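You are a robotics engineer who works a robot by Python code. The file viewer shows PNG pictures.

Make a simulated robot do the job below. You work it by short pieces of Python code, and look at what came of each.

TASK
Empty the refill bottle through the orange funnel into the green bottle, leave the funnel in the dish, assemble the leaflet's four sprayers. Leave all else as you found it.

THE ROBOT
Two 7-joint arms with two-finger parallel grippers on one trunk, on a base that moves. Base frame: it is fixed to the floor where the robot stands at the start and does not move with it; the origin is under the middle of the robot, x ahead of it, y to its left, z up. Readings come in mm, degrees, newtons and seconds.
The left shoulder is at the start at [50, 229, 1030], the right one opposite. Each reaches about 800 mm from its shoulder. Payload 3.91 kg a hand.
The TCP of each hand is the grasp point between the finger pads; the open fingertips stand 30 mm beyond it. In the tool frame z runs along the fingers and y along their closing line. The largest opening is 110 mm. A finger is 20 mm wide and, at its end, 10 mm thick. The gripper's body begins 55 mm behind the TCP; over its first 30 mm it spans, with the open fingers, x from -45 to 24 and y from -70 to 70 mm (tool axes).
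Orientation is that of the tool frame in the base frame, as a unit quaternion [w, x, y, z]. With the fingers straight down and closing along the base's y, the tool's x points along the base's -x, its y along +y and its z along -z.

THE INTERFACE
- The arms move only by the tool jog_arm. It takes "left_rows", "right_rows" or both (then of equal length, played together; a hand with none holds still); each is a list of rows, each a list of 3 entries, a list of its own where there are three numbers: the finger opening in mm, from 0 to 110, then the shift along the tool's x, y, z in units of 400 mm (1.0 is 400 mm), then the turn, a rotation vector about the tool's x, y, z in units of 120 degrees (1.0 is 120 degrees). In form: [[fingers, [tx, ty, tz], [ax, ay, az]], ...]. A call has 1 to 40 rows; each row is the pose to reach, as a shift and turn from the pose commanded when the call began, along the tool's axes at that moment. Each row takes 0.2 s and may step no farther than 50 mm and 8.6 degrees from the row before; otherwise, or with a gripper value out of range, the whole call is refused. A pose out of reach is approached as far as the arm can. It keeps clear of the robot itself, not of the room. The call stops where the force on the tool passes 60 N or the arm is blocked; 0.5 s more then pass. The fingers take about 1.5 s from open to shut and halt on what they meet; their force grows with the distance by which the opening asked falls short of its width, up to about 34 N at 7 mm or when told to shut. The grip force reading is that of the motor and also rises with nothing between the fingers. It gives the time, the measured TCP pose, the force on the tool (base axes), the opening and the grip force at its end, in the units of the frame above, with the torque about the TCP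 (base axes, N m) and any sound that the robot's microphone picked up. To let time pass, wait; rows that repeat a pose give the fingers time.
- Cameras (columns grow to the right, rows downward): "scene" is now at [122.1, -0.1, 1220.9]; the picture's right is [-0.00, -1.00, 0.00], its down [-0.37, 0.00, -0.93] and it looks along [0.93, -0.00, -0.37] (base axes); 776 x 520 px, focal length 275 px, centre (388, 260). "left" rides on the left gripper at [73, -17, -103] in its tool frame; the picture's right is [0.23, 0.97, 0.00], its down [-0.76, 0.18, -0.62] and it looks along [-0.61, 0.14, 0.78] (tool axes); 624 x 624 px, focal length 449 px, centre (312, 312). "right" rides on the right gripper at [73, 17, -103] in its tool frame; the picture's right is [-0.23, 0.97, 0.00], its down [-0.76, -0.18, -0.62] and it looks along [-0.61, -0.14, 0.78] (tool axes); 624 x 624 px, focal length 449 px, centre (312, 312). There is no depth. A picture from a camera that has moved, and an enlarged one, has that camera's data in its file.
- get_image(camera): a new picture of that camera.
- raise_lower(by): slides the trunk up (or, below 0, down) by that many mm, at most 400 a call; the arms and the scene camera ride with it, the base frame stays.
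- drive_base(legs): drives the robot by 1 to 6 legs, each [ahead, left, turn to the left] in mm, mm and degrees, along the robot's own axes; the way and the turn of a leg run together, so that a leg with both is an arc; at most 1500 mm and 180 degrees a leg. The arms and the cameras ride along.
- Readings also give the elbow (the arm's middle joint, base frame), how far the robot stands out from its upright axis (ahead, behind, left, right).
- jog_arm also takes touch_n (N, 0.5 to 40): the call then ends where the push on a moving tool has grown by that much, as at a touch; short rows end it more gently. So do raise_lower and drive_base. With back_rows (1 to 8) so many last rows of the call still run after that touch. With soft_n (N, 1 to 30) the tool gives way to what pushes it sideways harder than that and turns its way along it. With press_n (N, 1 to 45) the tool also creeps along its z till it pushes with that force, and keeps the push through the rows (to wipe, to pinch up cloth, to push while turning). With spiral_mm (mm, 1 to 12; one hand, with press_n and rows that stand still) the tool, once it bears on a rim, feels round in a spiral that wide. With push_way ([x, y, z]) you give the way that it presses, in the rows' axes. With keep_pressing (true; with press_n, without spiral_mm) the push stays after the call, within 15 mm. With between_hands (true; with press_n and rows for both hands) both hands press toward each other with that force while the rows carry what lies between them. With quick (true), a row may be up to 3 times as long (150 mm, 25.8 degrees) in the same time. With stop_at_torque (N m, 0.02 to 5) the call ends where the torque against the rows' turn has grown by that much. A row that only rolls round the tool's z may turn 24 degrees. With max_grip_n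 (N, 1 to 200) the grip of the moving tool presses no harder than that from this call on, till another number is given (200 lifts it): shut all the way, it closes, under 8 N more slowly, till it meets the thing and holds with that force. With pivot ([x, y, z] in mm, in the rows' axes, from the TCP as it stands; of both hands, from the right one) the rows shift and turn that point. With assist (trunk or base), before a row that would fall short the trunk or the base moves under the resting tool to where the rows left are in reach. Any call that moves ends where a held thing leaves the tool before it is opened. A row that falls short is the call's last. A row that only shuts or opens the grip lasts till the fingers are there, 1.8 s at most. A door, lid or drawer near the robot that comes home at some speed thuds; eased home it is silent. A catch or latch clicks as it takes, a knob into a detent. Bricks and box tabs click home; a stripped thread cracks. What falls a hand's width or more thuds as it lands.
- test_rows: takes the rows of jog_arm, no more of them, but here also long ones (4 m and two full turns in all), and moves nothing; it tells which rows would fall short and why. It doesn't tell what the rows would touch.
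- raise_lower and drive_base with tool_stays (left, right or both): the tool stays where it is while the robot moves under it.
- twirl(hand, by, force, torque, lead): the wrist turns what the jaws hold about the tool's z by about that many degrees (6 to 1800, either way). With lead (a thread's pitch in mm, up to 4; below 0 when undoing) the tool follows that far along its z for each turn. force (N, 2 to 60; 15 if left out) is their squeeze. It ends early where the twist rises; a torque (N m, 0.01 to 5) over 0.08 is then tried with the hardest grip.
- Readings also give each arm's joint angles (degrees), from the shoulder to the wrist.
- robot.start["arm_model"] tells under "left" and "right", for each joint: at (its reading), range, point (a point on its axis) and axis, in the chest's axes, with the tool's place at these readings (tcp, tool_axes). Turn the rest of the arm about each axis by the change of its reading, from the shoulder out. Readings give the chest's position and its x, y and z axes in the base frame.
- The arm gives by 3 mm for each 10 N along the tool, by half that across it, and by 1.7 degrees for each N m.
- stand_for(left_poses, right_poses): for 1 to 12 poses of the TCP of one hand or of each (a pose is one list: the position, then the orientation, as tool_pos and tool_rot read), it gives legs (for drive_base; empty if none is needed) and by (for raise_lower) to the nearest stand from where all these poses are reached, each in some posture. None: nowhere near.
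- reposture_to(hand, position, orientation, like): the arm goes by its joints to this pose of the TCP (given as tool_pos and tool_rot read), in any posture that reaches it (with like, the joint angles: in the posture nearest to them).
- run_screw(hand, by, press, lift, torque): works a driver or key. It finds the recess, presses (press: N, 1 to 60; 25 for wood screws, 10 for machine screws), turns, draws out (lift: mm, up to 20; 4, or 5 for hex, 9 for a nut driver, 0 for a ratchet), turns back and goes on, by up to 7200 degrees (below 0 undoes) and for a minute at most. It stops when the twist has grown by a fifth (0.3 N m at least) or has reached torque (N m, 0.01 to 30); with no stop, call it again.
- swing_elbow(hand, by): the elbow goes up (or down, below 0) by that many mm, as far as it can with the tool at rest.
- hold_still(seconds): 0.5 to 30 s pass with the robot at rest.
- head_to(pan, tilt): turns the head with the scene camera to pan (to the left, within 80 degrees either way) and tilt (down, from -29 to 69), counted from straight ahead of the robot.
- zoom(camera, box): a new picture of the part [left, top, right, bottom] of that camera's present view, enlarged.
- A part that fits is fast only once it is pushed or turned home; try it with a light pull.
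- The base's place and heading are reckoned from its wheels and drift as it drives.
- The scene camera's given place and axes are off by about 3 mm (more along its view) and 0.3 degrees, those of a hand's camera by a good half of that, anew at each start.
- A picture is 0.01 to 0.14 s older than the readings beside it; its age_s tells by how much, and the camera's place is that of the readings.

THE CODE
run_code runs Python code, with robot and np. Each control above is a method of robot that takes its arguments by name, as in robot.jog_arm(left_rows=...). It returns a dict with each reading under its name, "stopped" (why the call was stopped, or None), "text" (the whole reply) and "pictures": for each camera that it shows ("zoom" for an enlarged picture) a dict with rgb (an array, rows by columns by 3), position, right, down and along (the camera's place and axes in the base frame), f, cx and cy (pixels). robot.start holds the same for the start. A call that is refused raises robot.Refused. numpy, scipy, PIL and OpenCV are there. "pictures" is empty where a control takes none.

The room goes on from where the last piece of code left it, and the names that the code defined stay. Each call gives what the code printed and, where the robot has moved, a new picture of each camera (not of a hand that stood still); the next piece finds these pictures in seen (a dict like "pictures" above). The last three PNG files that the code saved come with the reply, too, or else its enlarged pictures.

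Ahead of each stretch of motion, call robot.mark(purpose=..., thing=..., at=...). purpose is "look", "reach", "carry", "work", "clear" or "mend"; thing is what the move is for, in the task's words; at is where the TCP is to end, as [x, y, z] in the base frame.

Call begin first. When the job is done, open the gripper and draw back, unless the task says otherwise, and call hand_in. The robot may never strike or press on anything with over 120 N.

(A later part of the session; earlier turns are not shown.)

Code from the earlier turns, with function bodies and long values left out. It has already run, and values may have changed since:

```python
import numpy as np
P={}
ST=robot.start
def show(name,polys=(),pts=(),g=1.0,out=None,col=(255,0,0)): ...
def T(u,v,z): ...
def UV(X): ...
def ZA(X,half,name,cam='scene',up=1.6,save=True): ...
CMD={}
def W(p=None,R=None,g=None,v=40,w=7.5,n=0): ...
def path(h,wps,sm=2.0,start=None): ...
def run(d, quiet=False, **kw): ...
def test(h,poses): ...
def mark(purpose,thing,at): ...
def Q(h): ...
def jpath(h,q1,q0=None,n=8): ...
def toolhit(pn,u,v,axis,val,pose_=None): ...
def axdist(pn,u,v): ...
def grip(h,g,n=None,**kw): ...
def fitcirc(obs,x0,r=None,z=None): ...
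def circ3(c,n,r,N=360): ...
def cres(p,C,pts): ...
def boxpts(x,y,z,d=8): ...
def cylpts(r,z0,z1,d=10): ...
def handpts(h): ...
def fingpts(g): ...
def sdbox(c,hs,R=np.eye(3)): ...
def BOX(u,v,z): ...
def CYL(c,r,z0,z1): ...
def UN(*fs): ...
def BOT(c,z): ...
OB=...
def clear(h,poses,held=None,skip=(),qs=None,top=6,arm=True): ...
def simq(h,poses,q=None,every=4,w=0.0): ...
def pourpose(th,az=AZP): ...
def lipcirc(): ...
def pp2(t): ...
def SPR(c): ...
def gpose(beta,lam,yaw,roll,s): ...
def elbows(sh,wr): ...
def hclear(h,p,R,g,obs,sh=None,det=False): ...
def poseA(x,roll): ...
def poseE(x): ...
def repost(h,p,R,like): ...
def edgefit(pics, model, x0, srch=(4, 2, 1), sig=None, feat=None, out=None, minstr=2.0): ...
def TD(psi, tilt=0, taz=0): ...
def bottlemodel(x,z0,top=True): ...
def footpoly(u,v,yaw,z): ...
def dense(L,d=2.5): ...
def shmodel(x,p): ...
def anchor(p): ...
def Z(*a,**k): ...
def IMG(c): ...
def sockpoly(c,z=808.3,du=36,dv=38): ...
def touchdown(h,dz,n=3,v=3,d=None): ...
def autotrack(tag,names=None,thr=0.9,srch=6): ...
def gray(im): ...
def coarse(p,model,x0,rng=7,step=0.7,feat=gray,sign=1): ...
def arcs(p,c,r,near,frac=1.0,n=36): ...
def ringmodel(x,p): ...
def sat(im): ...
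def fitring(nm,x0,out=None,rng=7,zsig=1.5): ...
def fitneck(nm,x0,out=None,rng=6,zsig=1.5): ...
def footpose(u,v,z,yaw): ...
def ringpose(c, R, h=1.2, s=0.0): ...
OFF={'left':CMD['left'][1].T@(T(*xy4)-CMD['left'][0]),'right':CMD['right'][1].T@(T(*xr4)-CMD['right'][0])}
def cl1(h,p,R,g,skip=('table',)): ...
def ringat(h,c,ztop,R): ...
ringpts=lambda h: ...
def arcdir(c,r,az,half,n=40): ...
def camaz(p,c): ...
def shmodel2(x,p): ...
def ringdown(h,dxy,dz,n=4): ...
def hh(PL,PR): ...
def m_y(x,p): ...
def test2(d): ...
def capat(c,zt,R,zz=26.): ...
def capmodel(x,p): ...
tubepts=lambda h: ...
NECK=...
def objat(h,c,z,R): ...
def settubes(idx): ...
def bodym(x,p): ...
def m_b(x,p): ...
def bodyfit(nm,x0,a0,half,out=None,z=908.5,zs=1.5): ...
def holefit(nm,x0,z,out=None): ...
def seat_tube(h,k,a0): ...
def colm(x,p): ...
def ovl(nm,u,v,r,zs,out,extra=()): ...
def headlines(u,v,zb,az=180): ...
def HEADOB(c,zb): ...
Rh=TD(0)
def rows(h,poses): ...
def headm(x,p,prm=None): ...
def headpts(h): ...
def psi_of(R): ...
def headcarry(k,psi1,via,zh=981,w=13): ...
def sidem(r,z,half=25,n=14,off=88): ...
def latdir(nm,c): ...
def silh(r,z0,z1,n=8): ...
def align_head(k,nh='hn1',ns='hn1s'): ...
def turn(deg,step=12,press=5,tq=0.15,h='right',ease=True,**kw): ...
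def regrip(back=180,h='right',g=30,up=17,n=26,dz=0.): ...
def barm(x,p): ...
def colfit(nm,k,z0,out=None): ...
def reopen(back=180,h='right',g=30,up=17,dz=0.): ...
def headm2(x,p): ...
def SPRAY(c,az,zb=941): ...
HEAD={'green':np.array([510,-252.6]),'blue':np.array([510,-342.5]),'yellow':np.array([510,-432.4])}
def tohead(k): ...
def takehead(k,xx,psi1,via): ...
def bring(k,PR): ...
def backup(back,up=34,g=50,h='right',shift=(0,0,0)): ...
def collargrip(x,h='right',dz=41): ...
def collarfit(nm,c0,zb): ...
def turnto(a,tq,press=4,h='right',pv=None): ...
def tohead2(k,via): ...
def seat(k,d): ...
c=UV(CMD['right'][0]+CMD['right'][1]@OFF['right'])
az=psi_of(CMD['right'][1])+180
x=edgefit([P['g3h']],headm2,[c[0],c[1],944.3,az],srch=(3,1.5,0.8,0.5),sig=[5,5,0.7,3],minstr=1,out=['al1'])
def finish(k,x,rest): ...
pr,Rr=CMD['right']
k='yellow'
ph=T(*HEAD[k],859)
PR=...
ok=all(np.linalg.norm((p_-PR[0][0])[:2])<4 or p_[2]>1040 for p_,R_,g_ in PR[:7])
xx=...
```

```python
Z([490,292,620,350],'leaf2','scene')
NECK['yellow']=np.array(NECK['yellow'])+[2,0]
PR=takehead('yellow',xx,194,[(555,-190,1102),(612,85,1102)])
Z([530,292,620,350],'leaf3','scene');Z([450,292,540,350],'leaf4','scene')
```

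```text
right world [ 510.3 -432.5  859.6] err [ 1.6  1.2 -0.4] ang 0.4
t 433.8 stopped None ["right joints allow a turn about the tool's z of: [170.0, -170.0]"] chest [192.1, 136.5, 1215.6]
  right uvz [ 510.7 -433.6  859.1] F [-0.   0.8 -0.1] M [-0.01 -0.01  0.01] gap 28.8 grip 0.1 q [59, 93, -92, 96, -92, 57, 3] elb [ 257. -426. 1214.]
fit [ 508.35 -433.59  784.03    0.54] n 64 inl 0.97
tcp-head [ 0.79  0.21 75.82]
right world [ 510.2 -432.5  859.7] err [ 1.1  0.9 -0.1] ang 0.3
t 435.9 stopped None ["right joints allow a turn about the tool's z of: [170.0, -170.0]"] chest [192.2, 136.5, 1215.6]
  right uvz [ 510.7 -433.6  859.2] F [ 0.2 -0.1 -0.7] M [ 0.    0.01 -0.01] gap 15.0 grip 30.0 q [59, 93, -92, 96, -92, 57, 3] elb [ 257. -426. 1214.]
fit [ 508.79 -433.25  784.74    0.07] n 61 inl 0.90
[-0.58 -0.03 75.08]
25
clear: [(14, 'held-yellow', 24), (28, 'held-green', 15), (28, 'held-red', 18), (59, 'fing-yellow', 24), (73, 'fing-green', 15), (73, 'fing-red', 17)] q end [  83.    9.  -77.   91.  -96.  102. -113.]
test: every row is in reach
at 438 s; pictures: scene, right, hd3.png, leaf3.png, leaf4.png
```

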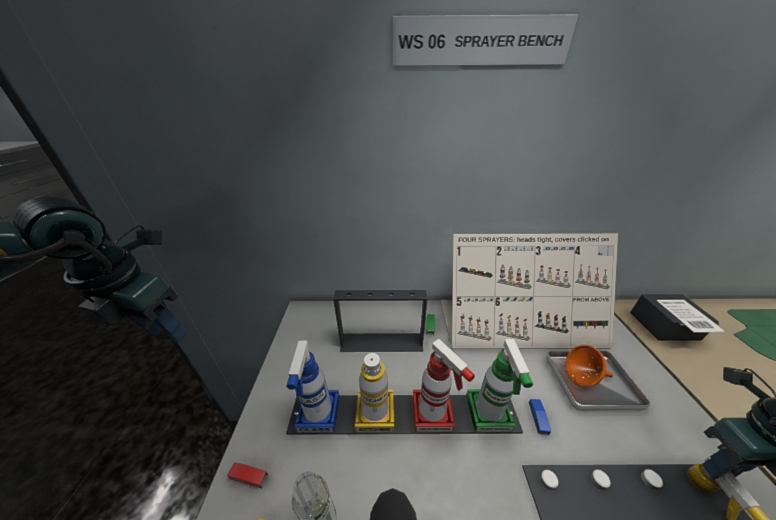

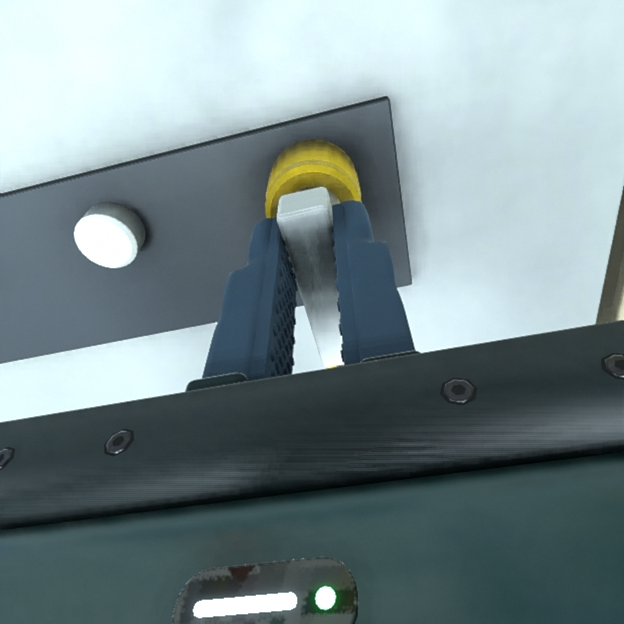

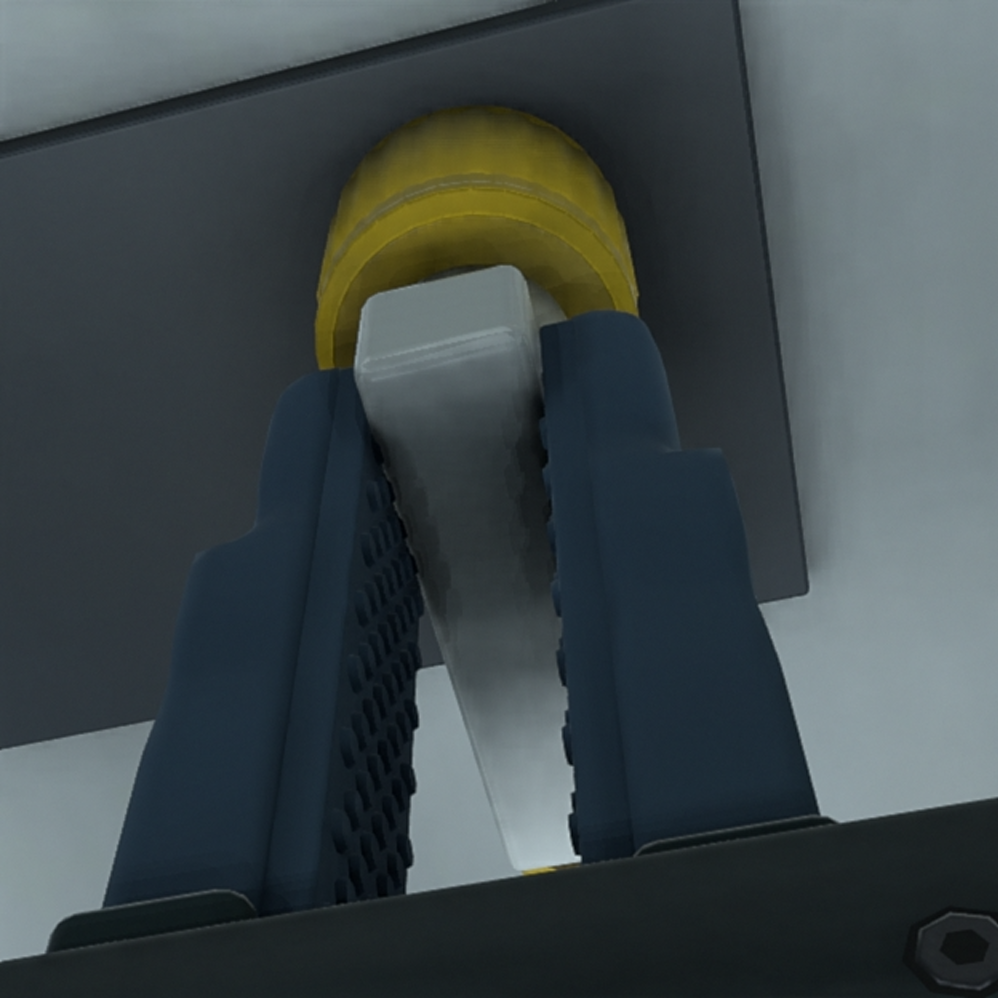

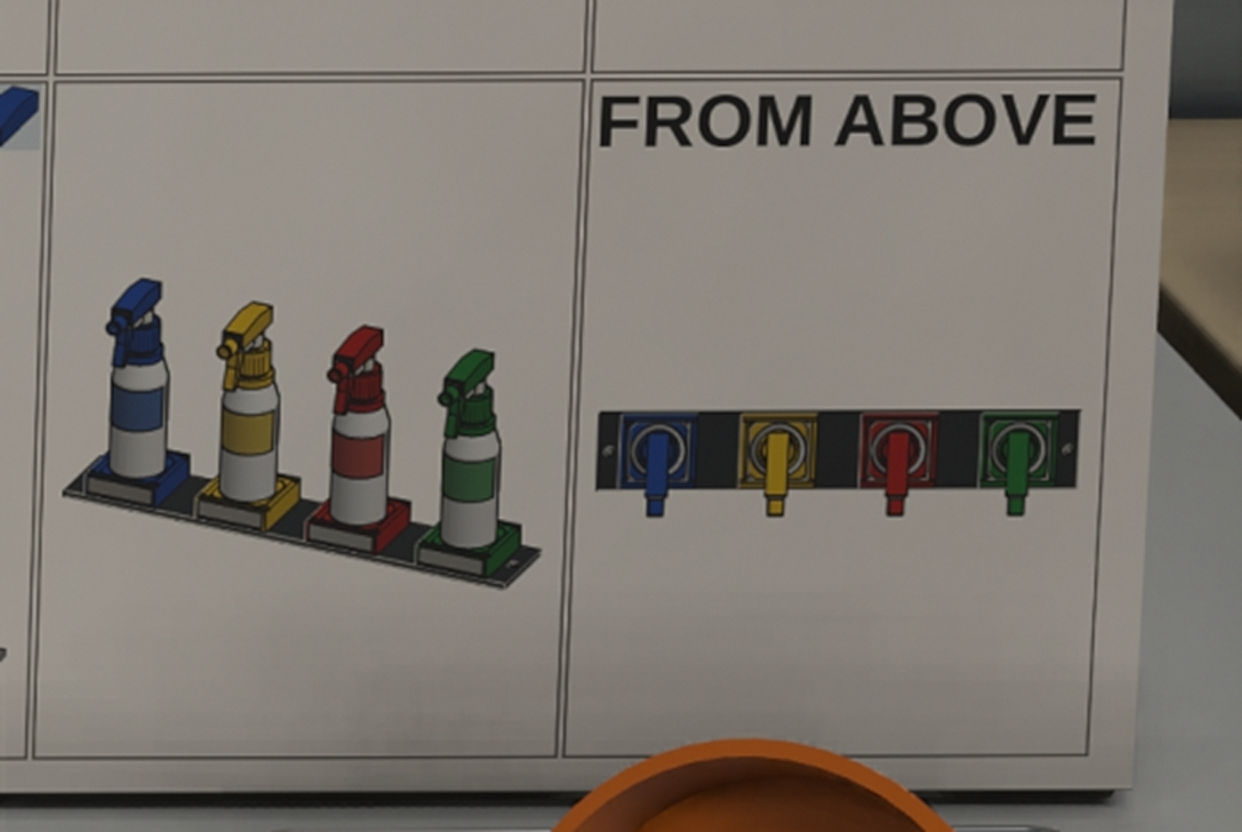

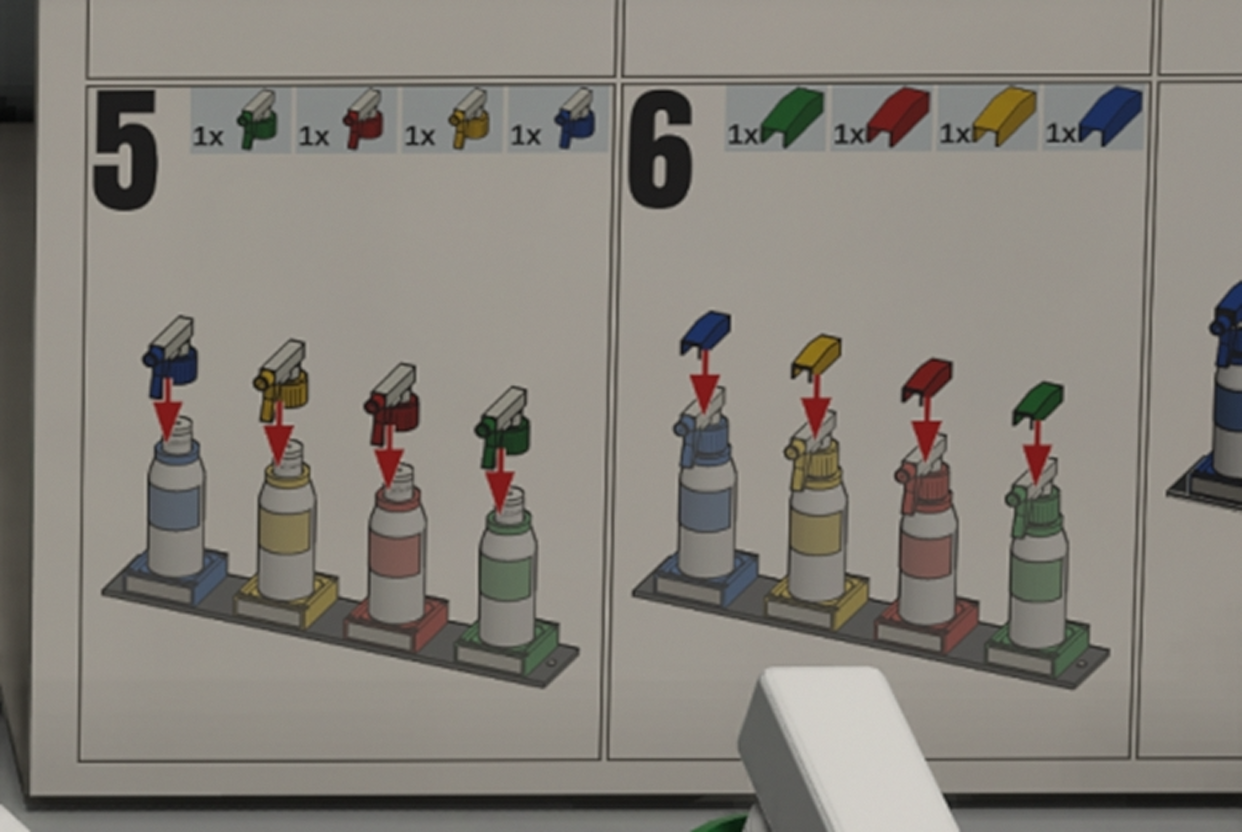

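```python
d=bring('yellow',PR)
```

```text
right world [ 633.9  146.  1055.1] err [ 0.8  0.7 -1. ] ang 0.3
t 443.8 stopped None ["right joints allow a turn about the tool's z of: [280.0, -50.0]"] chest [191.1, 137.5, 1211.6]
  right uvz [ 631.7  146.1 1055.3] F [ 0.   0.4 -1.1] M [-0.02 -0.05  0.03] gap 15.0 grip 29.9 q [90, 9, -84, 90, -90, 96, -113] elb [ 565. -145. 1214.]
[633.98 145.68 980.71] -166.06514377198715
fit [633.91 145.64] n 34 inl 0.91
fit [633.18 146.03] n 25 inl 0.96
fit [634.12 145.83] n 35 inl 1.00
fit [632.55 145.92] n 39 inl 0.90
hand d [-0.72  0.39] scene d [-1.57  0.1 ] => [-1.11  0.26] res [ 0.12 -0.11  0.12 -0.14]
at 445 s; pictures: scene, right, hn1s.png, al1.png, al2.png
```

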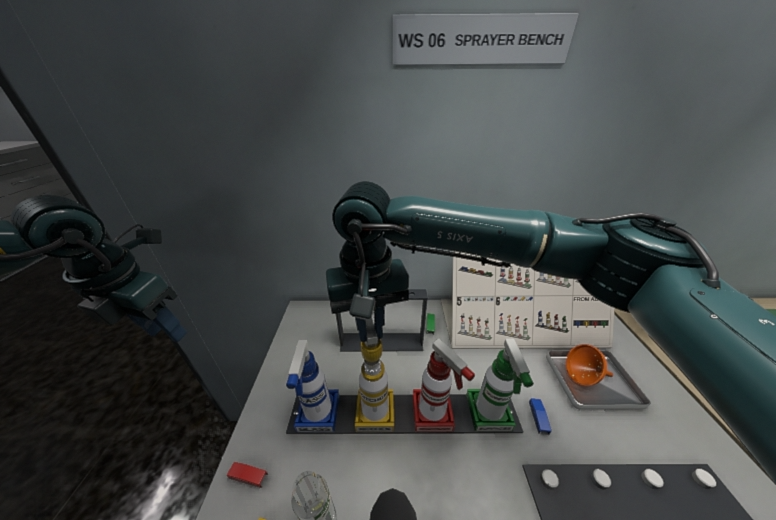

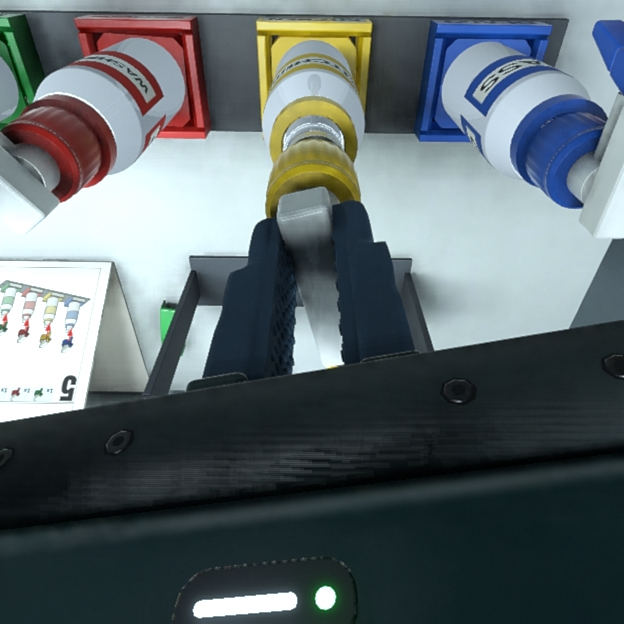

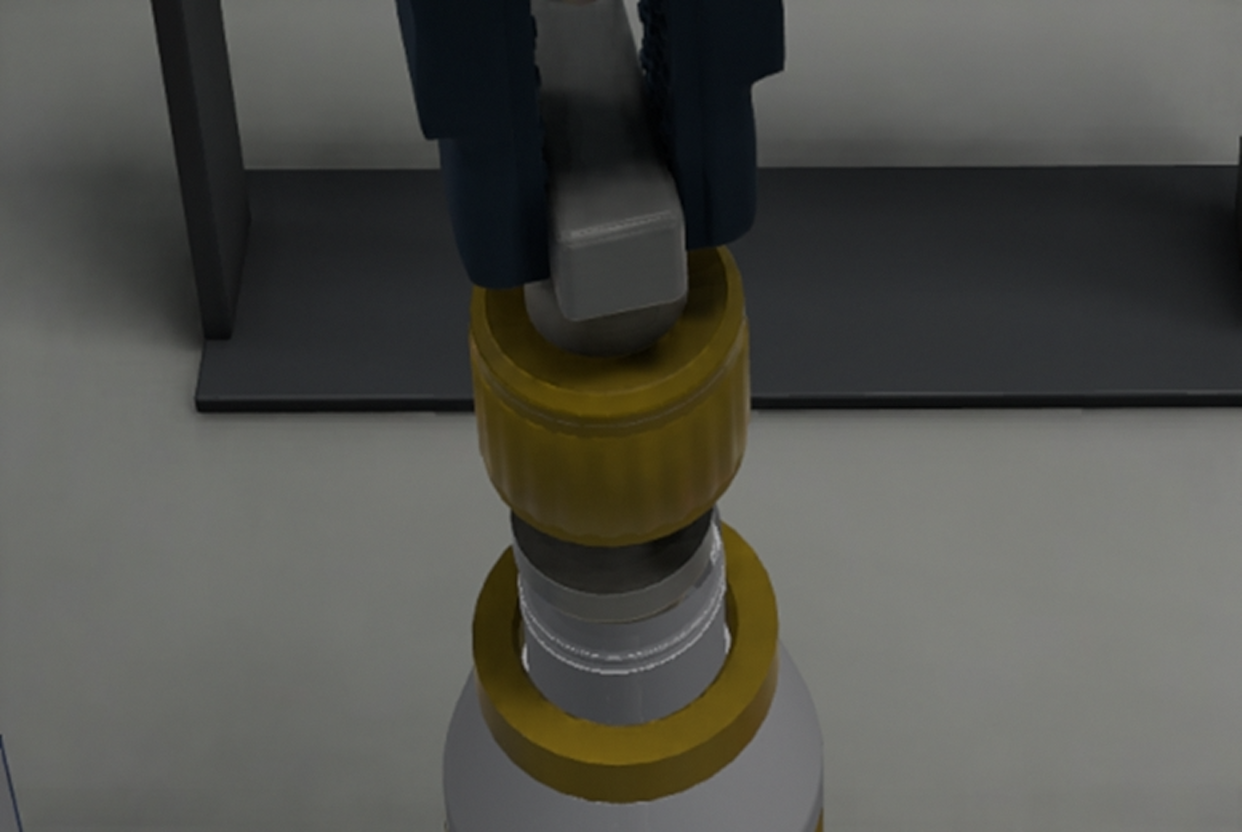

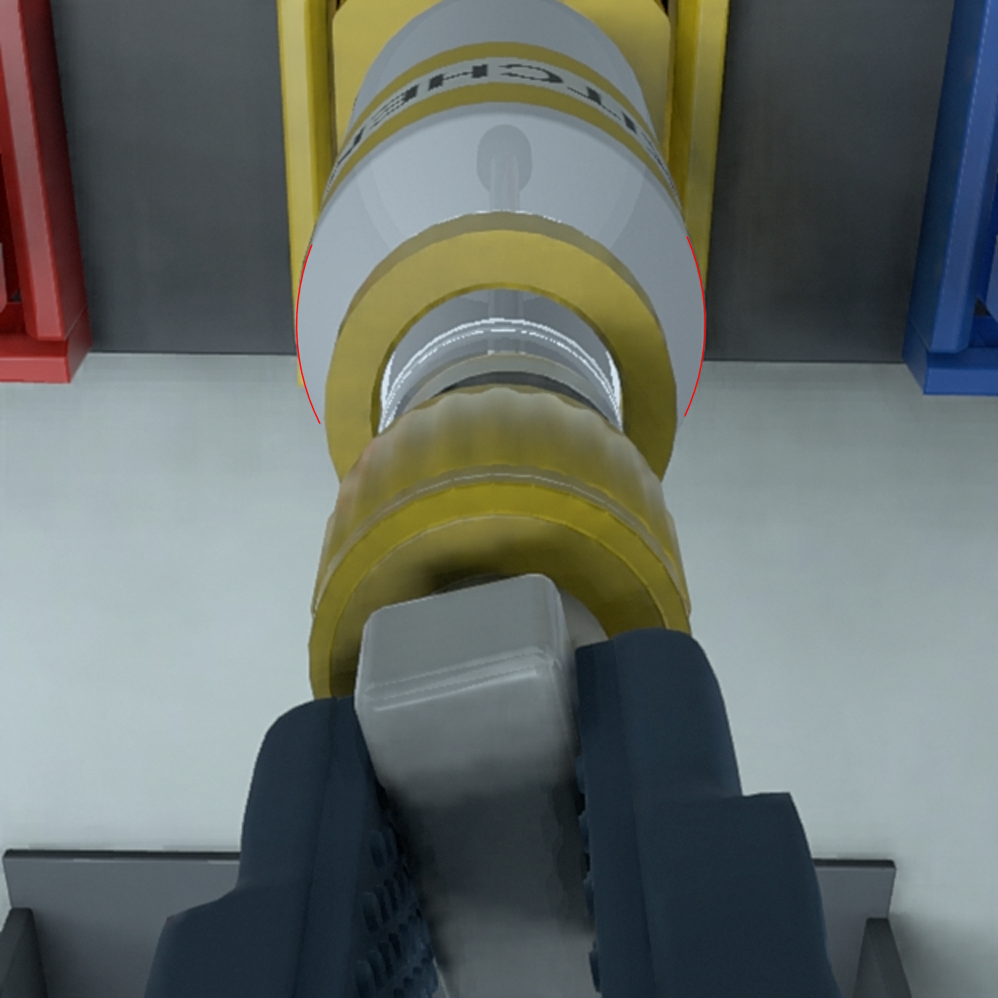

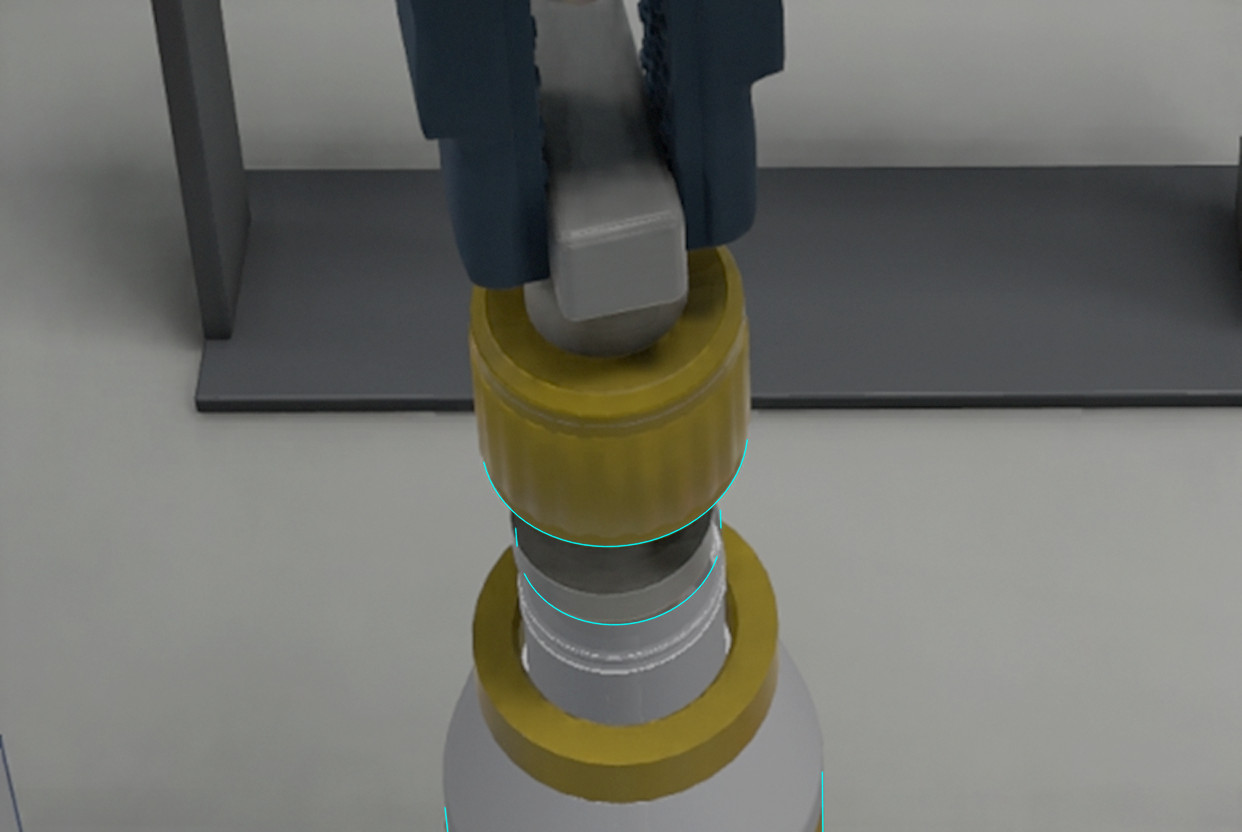

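```python
ZA(T(882,-4.5,785),60,'gc_r1','right',save=False)
r=seat('yellow',d+[0,0.3])
c=UV(CMD['right'][0]+CMD['right'][1]@OFF['right'])
if r['stopped'] and 945<c[2]<948:
    mark('work','yellow head',CMD['right'][0]-[0,0,3])
    r=turn(278,step=12,press=4,tq=0.15)
    c=UV(CMD['right'][0]+CMD['right'][1]@OFF['right']);az=psi_of(CMD['right'][1])+180
    an=np.linspace(0,-332,17)[1:]
    print(robot.test_rows(right_rows=[[40,[0,0,-34/400],[0,0,0]]]+[[40,[0,0,-34/400],[0,0,float(a/120)]] for a in an]+[[40,[0,0,35/400],[0,0,-332/120]]])['text'][:400])
    ZA(T(*NECK['yellow'],960),55,'g2','scene')
```

```text
right world [ 633.5  146.5 1021.6] err [ 0.7 -0.   7.4] ang 0.1
t 450.5 stopped stopped in row 12 (right hand): the force on the tool changed by as much as was asked; the commanded pose now lies on the row's line, as far along as the tool got ["right joints allow a turn about the tool's z of: [290.0, -50.0]", "stopped in row 12 (right hand): the force on the tool changed by as much as was asked; the commanded pose now lies on the row's line, as far along as the tool got"] chest [191.0, 137.4, 1211.5]
  right uvz [ 631.7  146.1 1022. ] F [-0.4 -0.6  0.4] M [ 0.02 -0.    0.04] gap 15.0 grip 30.1 q [87, 10, -86, 91, -93, 93, -113] elb [ 561. -147. 1196.]
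collar [634.24 146.59 946.55] -166.2171069317683
psi -84.3 nozzle az 95.7 collar [633.06 147.82 944.37]
t 456.8 stopped None ["right joints allow a turn about the tool's z of: [10.0, -330.0]"] chest [190.8, 137.4, 1211.6]
  right uvz [ 631.3  145.8 1020.3] F [-0.3  0.7  3.3] M [0.01 0.12 0.04] gap 15.0 grip 30.6 q [81, 9, -80, 91, -99, 99, 164] elb [ 561. -147. 1166.]
[]
every row is in reach
at 457 s; pictures: scene, right, g1.png, g2.png
```

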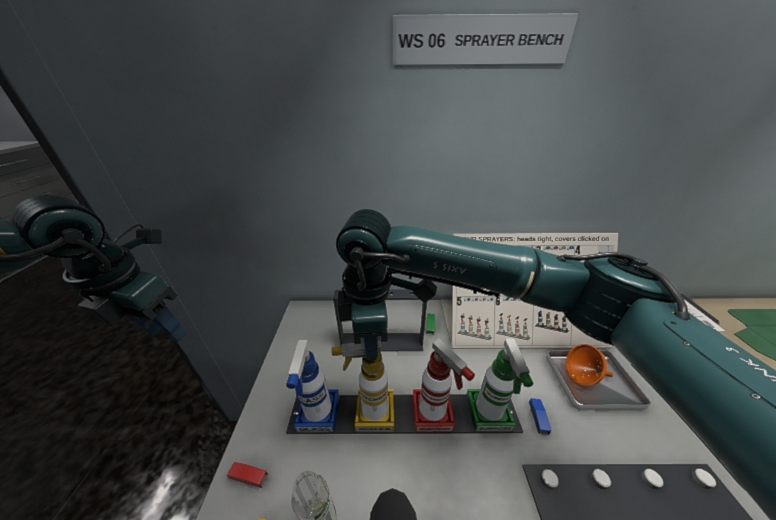

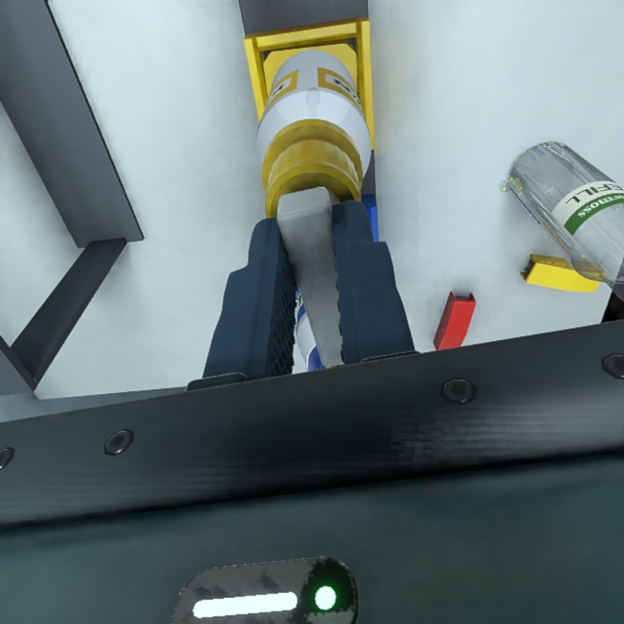

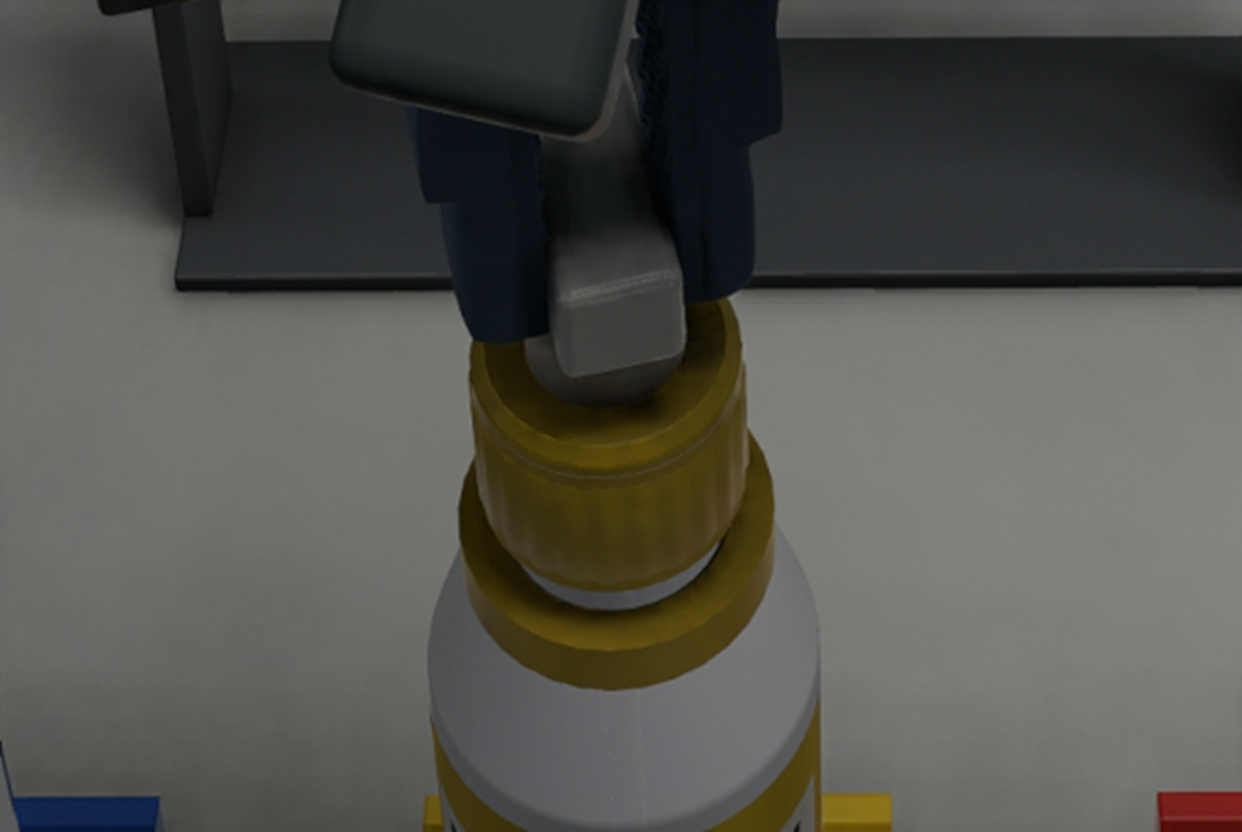

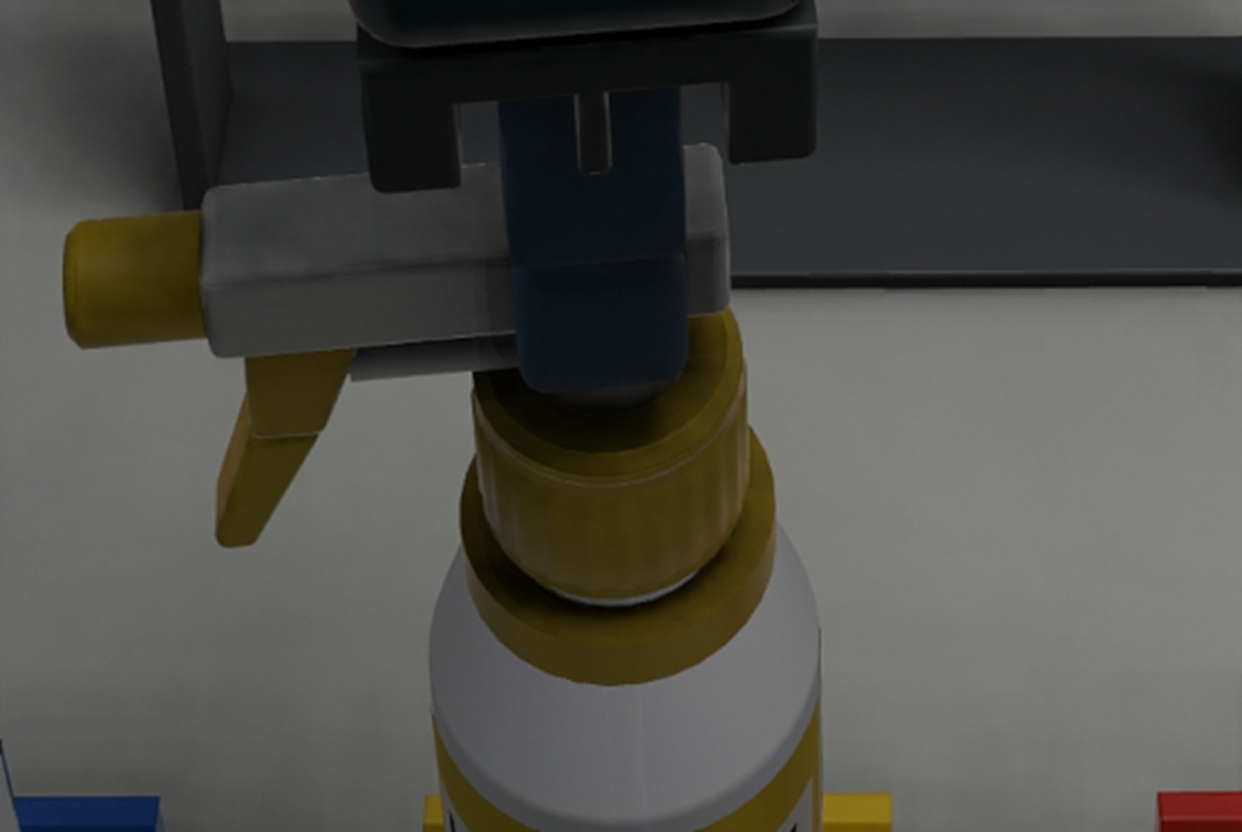

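```python
Z([480,120,624,300],'refill_z','right');ZA(T(432,325,785),55,'yc_r2','right',save=False);ZA(T(523.5,372,785),55,'rc_r3','right',save=False)
mark('reach','yellow head',T(c[0],c[1],985))
r=backup(332)
ZA(T(*NECK['yellow'],975),65,'g3h','right',save=False)
x=edgefit([P['g3h']],headm2,[c[0],c[1],944.3,az],srch=(3,1.5,0.8,0.5),sig=[5,5,0.7,3],minstr=1,out=['al1']);print(x)
xb=edgefit([P['g3h']],sidem(27.4,909),c[:2],srch=(2.5,1.0,0.6),minstr=1)
```

```text
psi -112.2068139927981 tilt 0.47217918291345806
t 465.0 stopped None ["right joints allow a turn about the tool's z of: [340.0, 0.0]"] chest [191.1, 137.4, 1211.6]
  right uvz [ 631.   145.3 1052. ] F [-0.2  0.4  0.8] M [-0.02 -0.03 -0.01] gap 49.8 grip 0.1 q [89, 10, -83, 91, -91, 96, -167] elb [ 568. -147. 1209.]
fit [632.68 148.19 943.93  96.09] n 55 inl 1.00
[632.68 148.19 943.93  96.09]
fit [632.59 148.25] n 26 inl 0.92
at 465 s; pictures: scene, right, refill_z.png, al1.png
```

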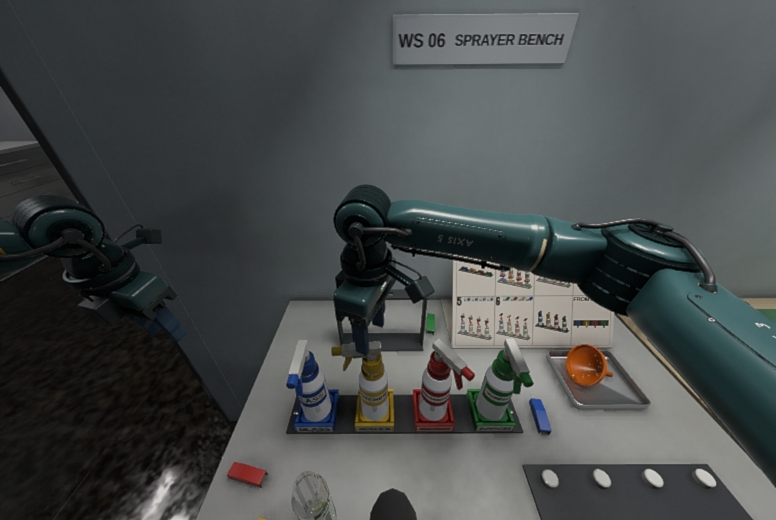

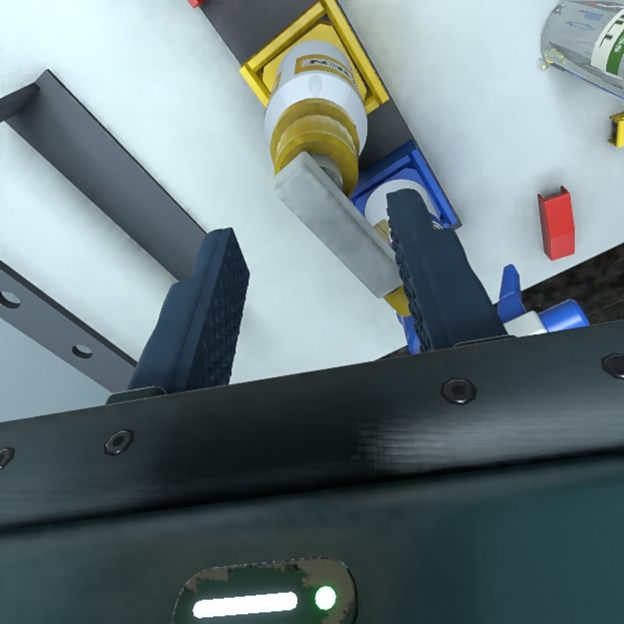

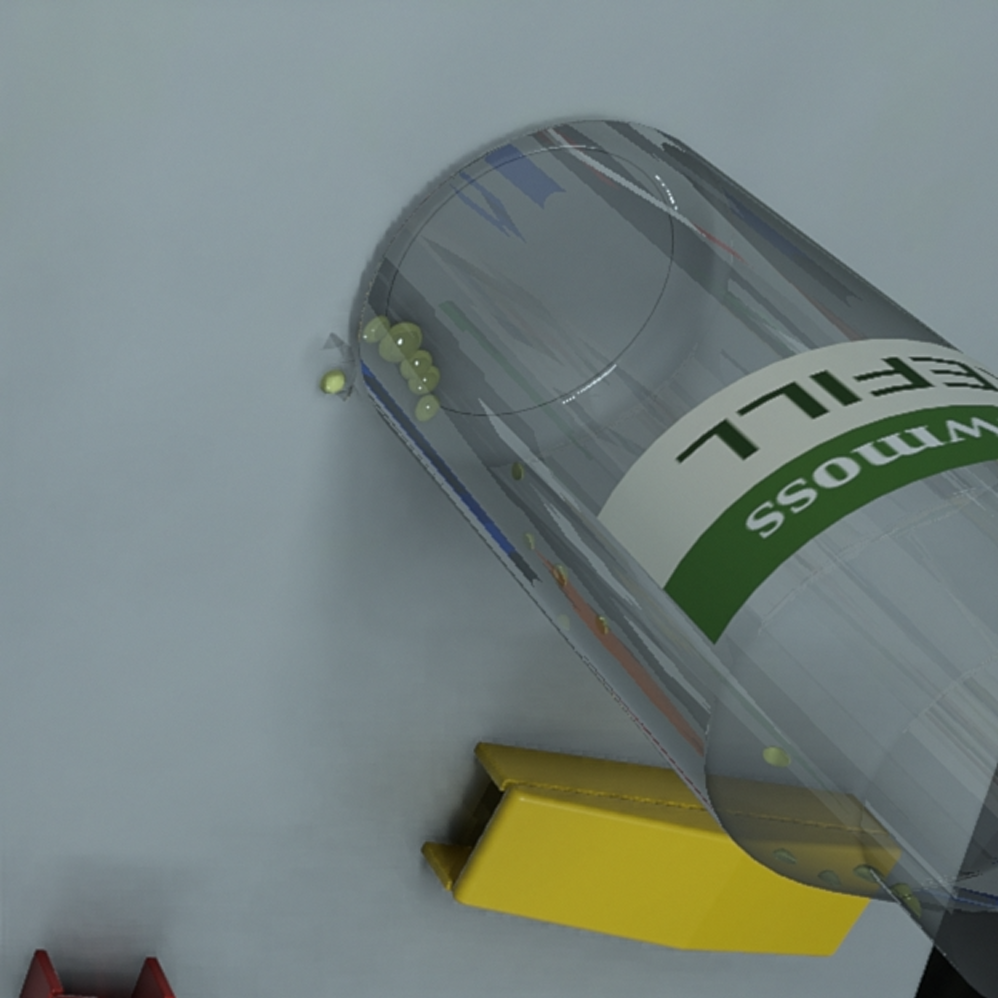

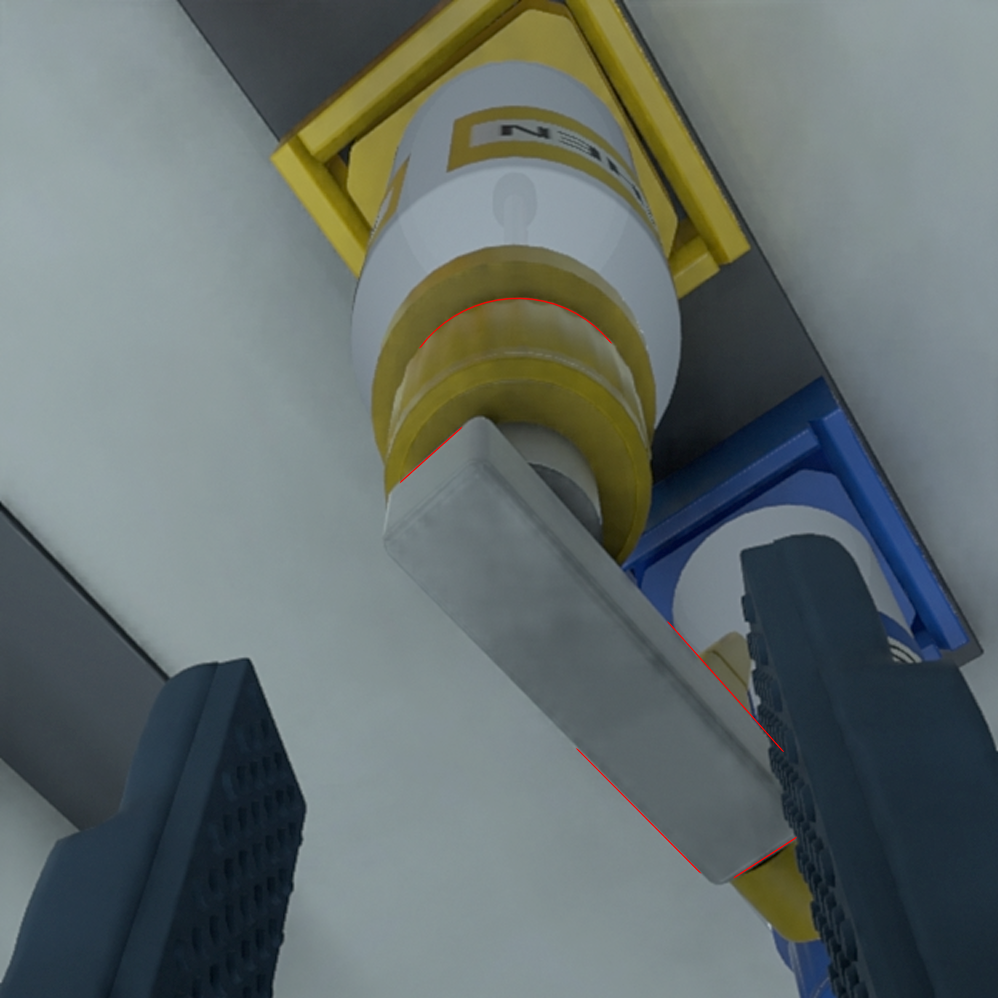

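```python
r=finish('yellow',[632.7,148.1,944.1],276)
```

```text
right world [631.9 148.2 985.3] err [-0.8  0.1  0.2] ang 0.4
t 471.0 stopped None ["right joints allow a turn about the tool's z of: [340.0, 0.0]"] chest [191.1, 137.4, 1211.6]
  right uvz [629.4 147.5 985.8] F [-0.1 -1.  -0.1] M [0.02 0.01 0.04] gap 46.4 grip 0.0 q [83, 9, -88, 90, -97, 91, -167] elb [ 563. -145. 1175.]
right world [631.8 148.1 985.2] err [-0.6  0.   0.1] ang 0.3
t 471.7 stopped None ["right joints allow a turn about the tool's z of: [340.0, 0.0]"] chest [191.1, 137.4, 1211.6]
  right uvz [629.3 147.5 985.7] F [-0.3  0.   0.9] M [-0.   -0.04  0.03] gap 34.8 grip 33.7 q [83, 9, -88, 90, -97, 91, -167] elb [ 563. -145. 1175.]
fit [632.68 148.35] n 35 inl 1.00
fit [632.82 148.41] n 23 inl 0.91
axis in tool [-0.88 -0.8  41.13]
turned 276.9 psi -29.2 collar [631.53 147.31 940.93]
t 479.9 stopped stopped in row 31 (right hand): the torque grew by the amount asked; the commanded pose is now the measured one ["right joints allow a turn about the tool's z of: [70.0, -280.0]", 'stopped in row 31 (right hand): the torque grew by the amount asked; the commanded pose is now the measured one'] chest [191.1, 137.4, 1211.6]
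  right uvz [630.8 146.1 982.3] F [ 0.1 -0.6 -0.1] M [-0.01 -0.04 -0.01] gap 34.8 grip 33.8 q [72, 8, -76, 90, -108, 102, 107] elb [ 551. -137. 1119.]
['stopped in row 31 (right hand): the torque grew by the amount asked; the commanded pose is now the measured one']
at 480 s; pictures: scene, right, g4h.png, g5.png
```

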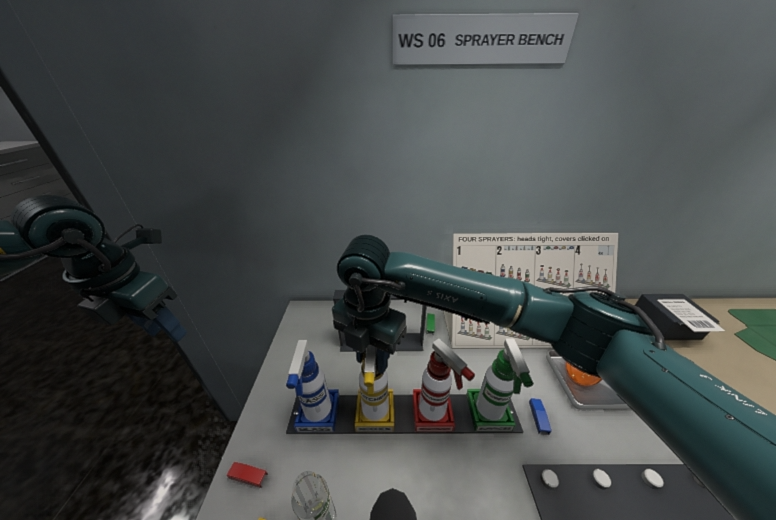

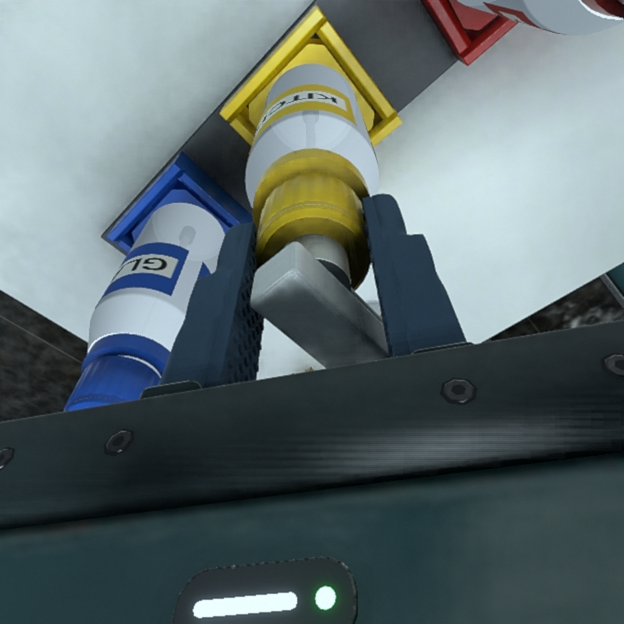

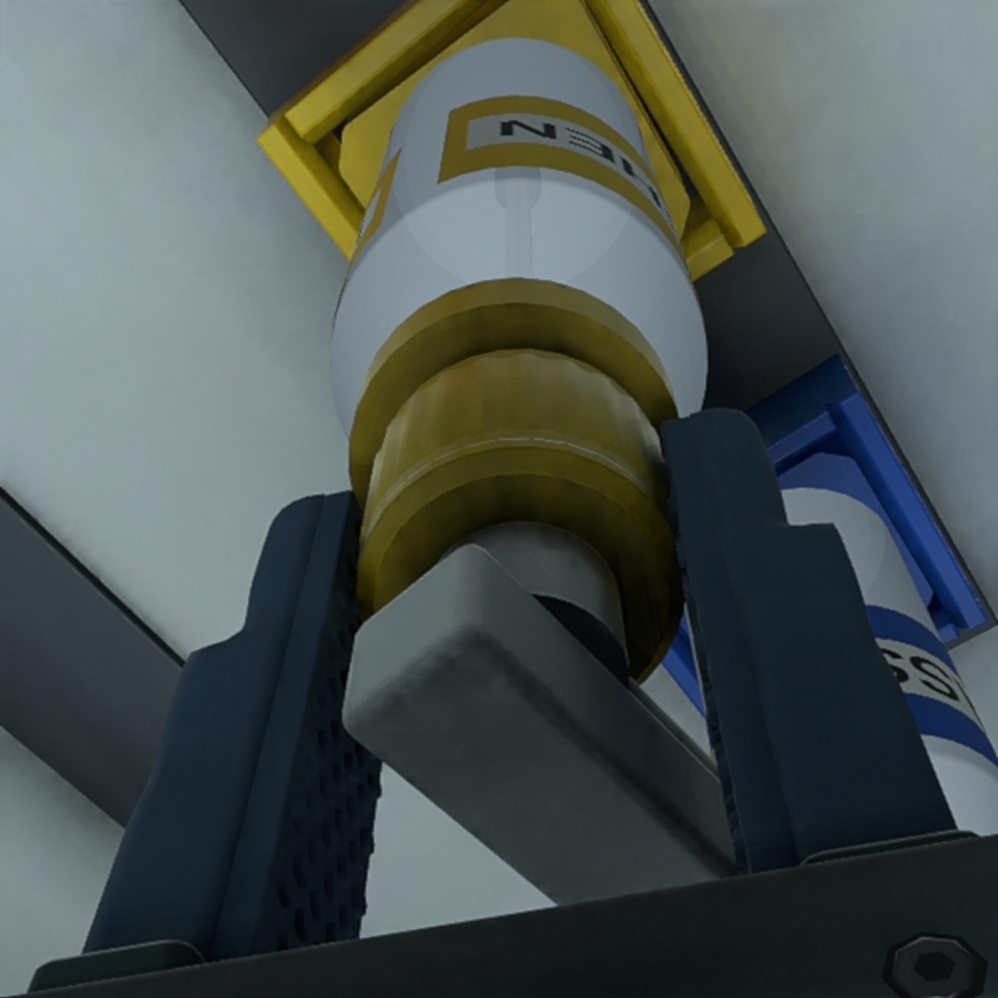

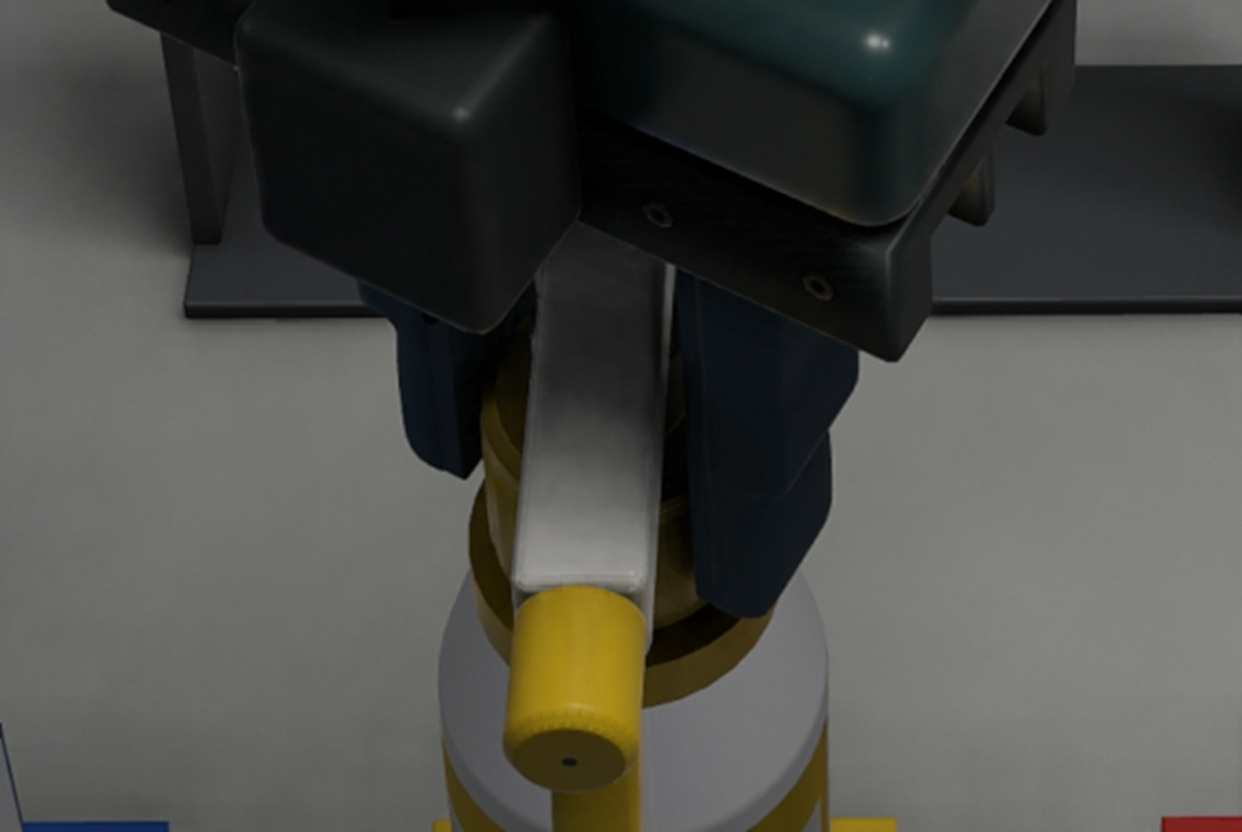

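```python
OB['yellow']=SPRAY((632,147.3),-181)
ZA(T(624,-197,785),40,'bc_s','scene');show('rc_r2',[],out='t1');
```

```text
at 483 s; pictures: bc_s.png, t1.png
```

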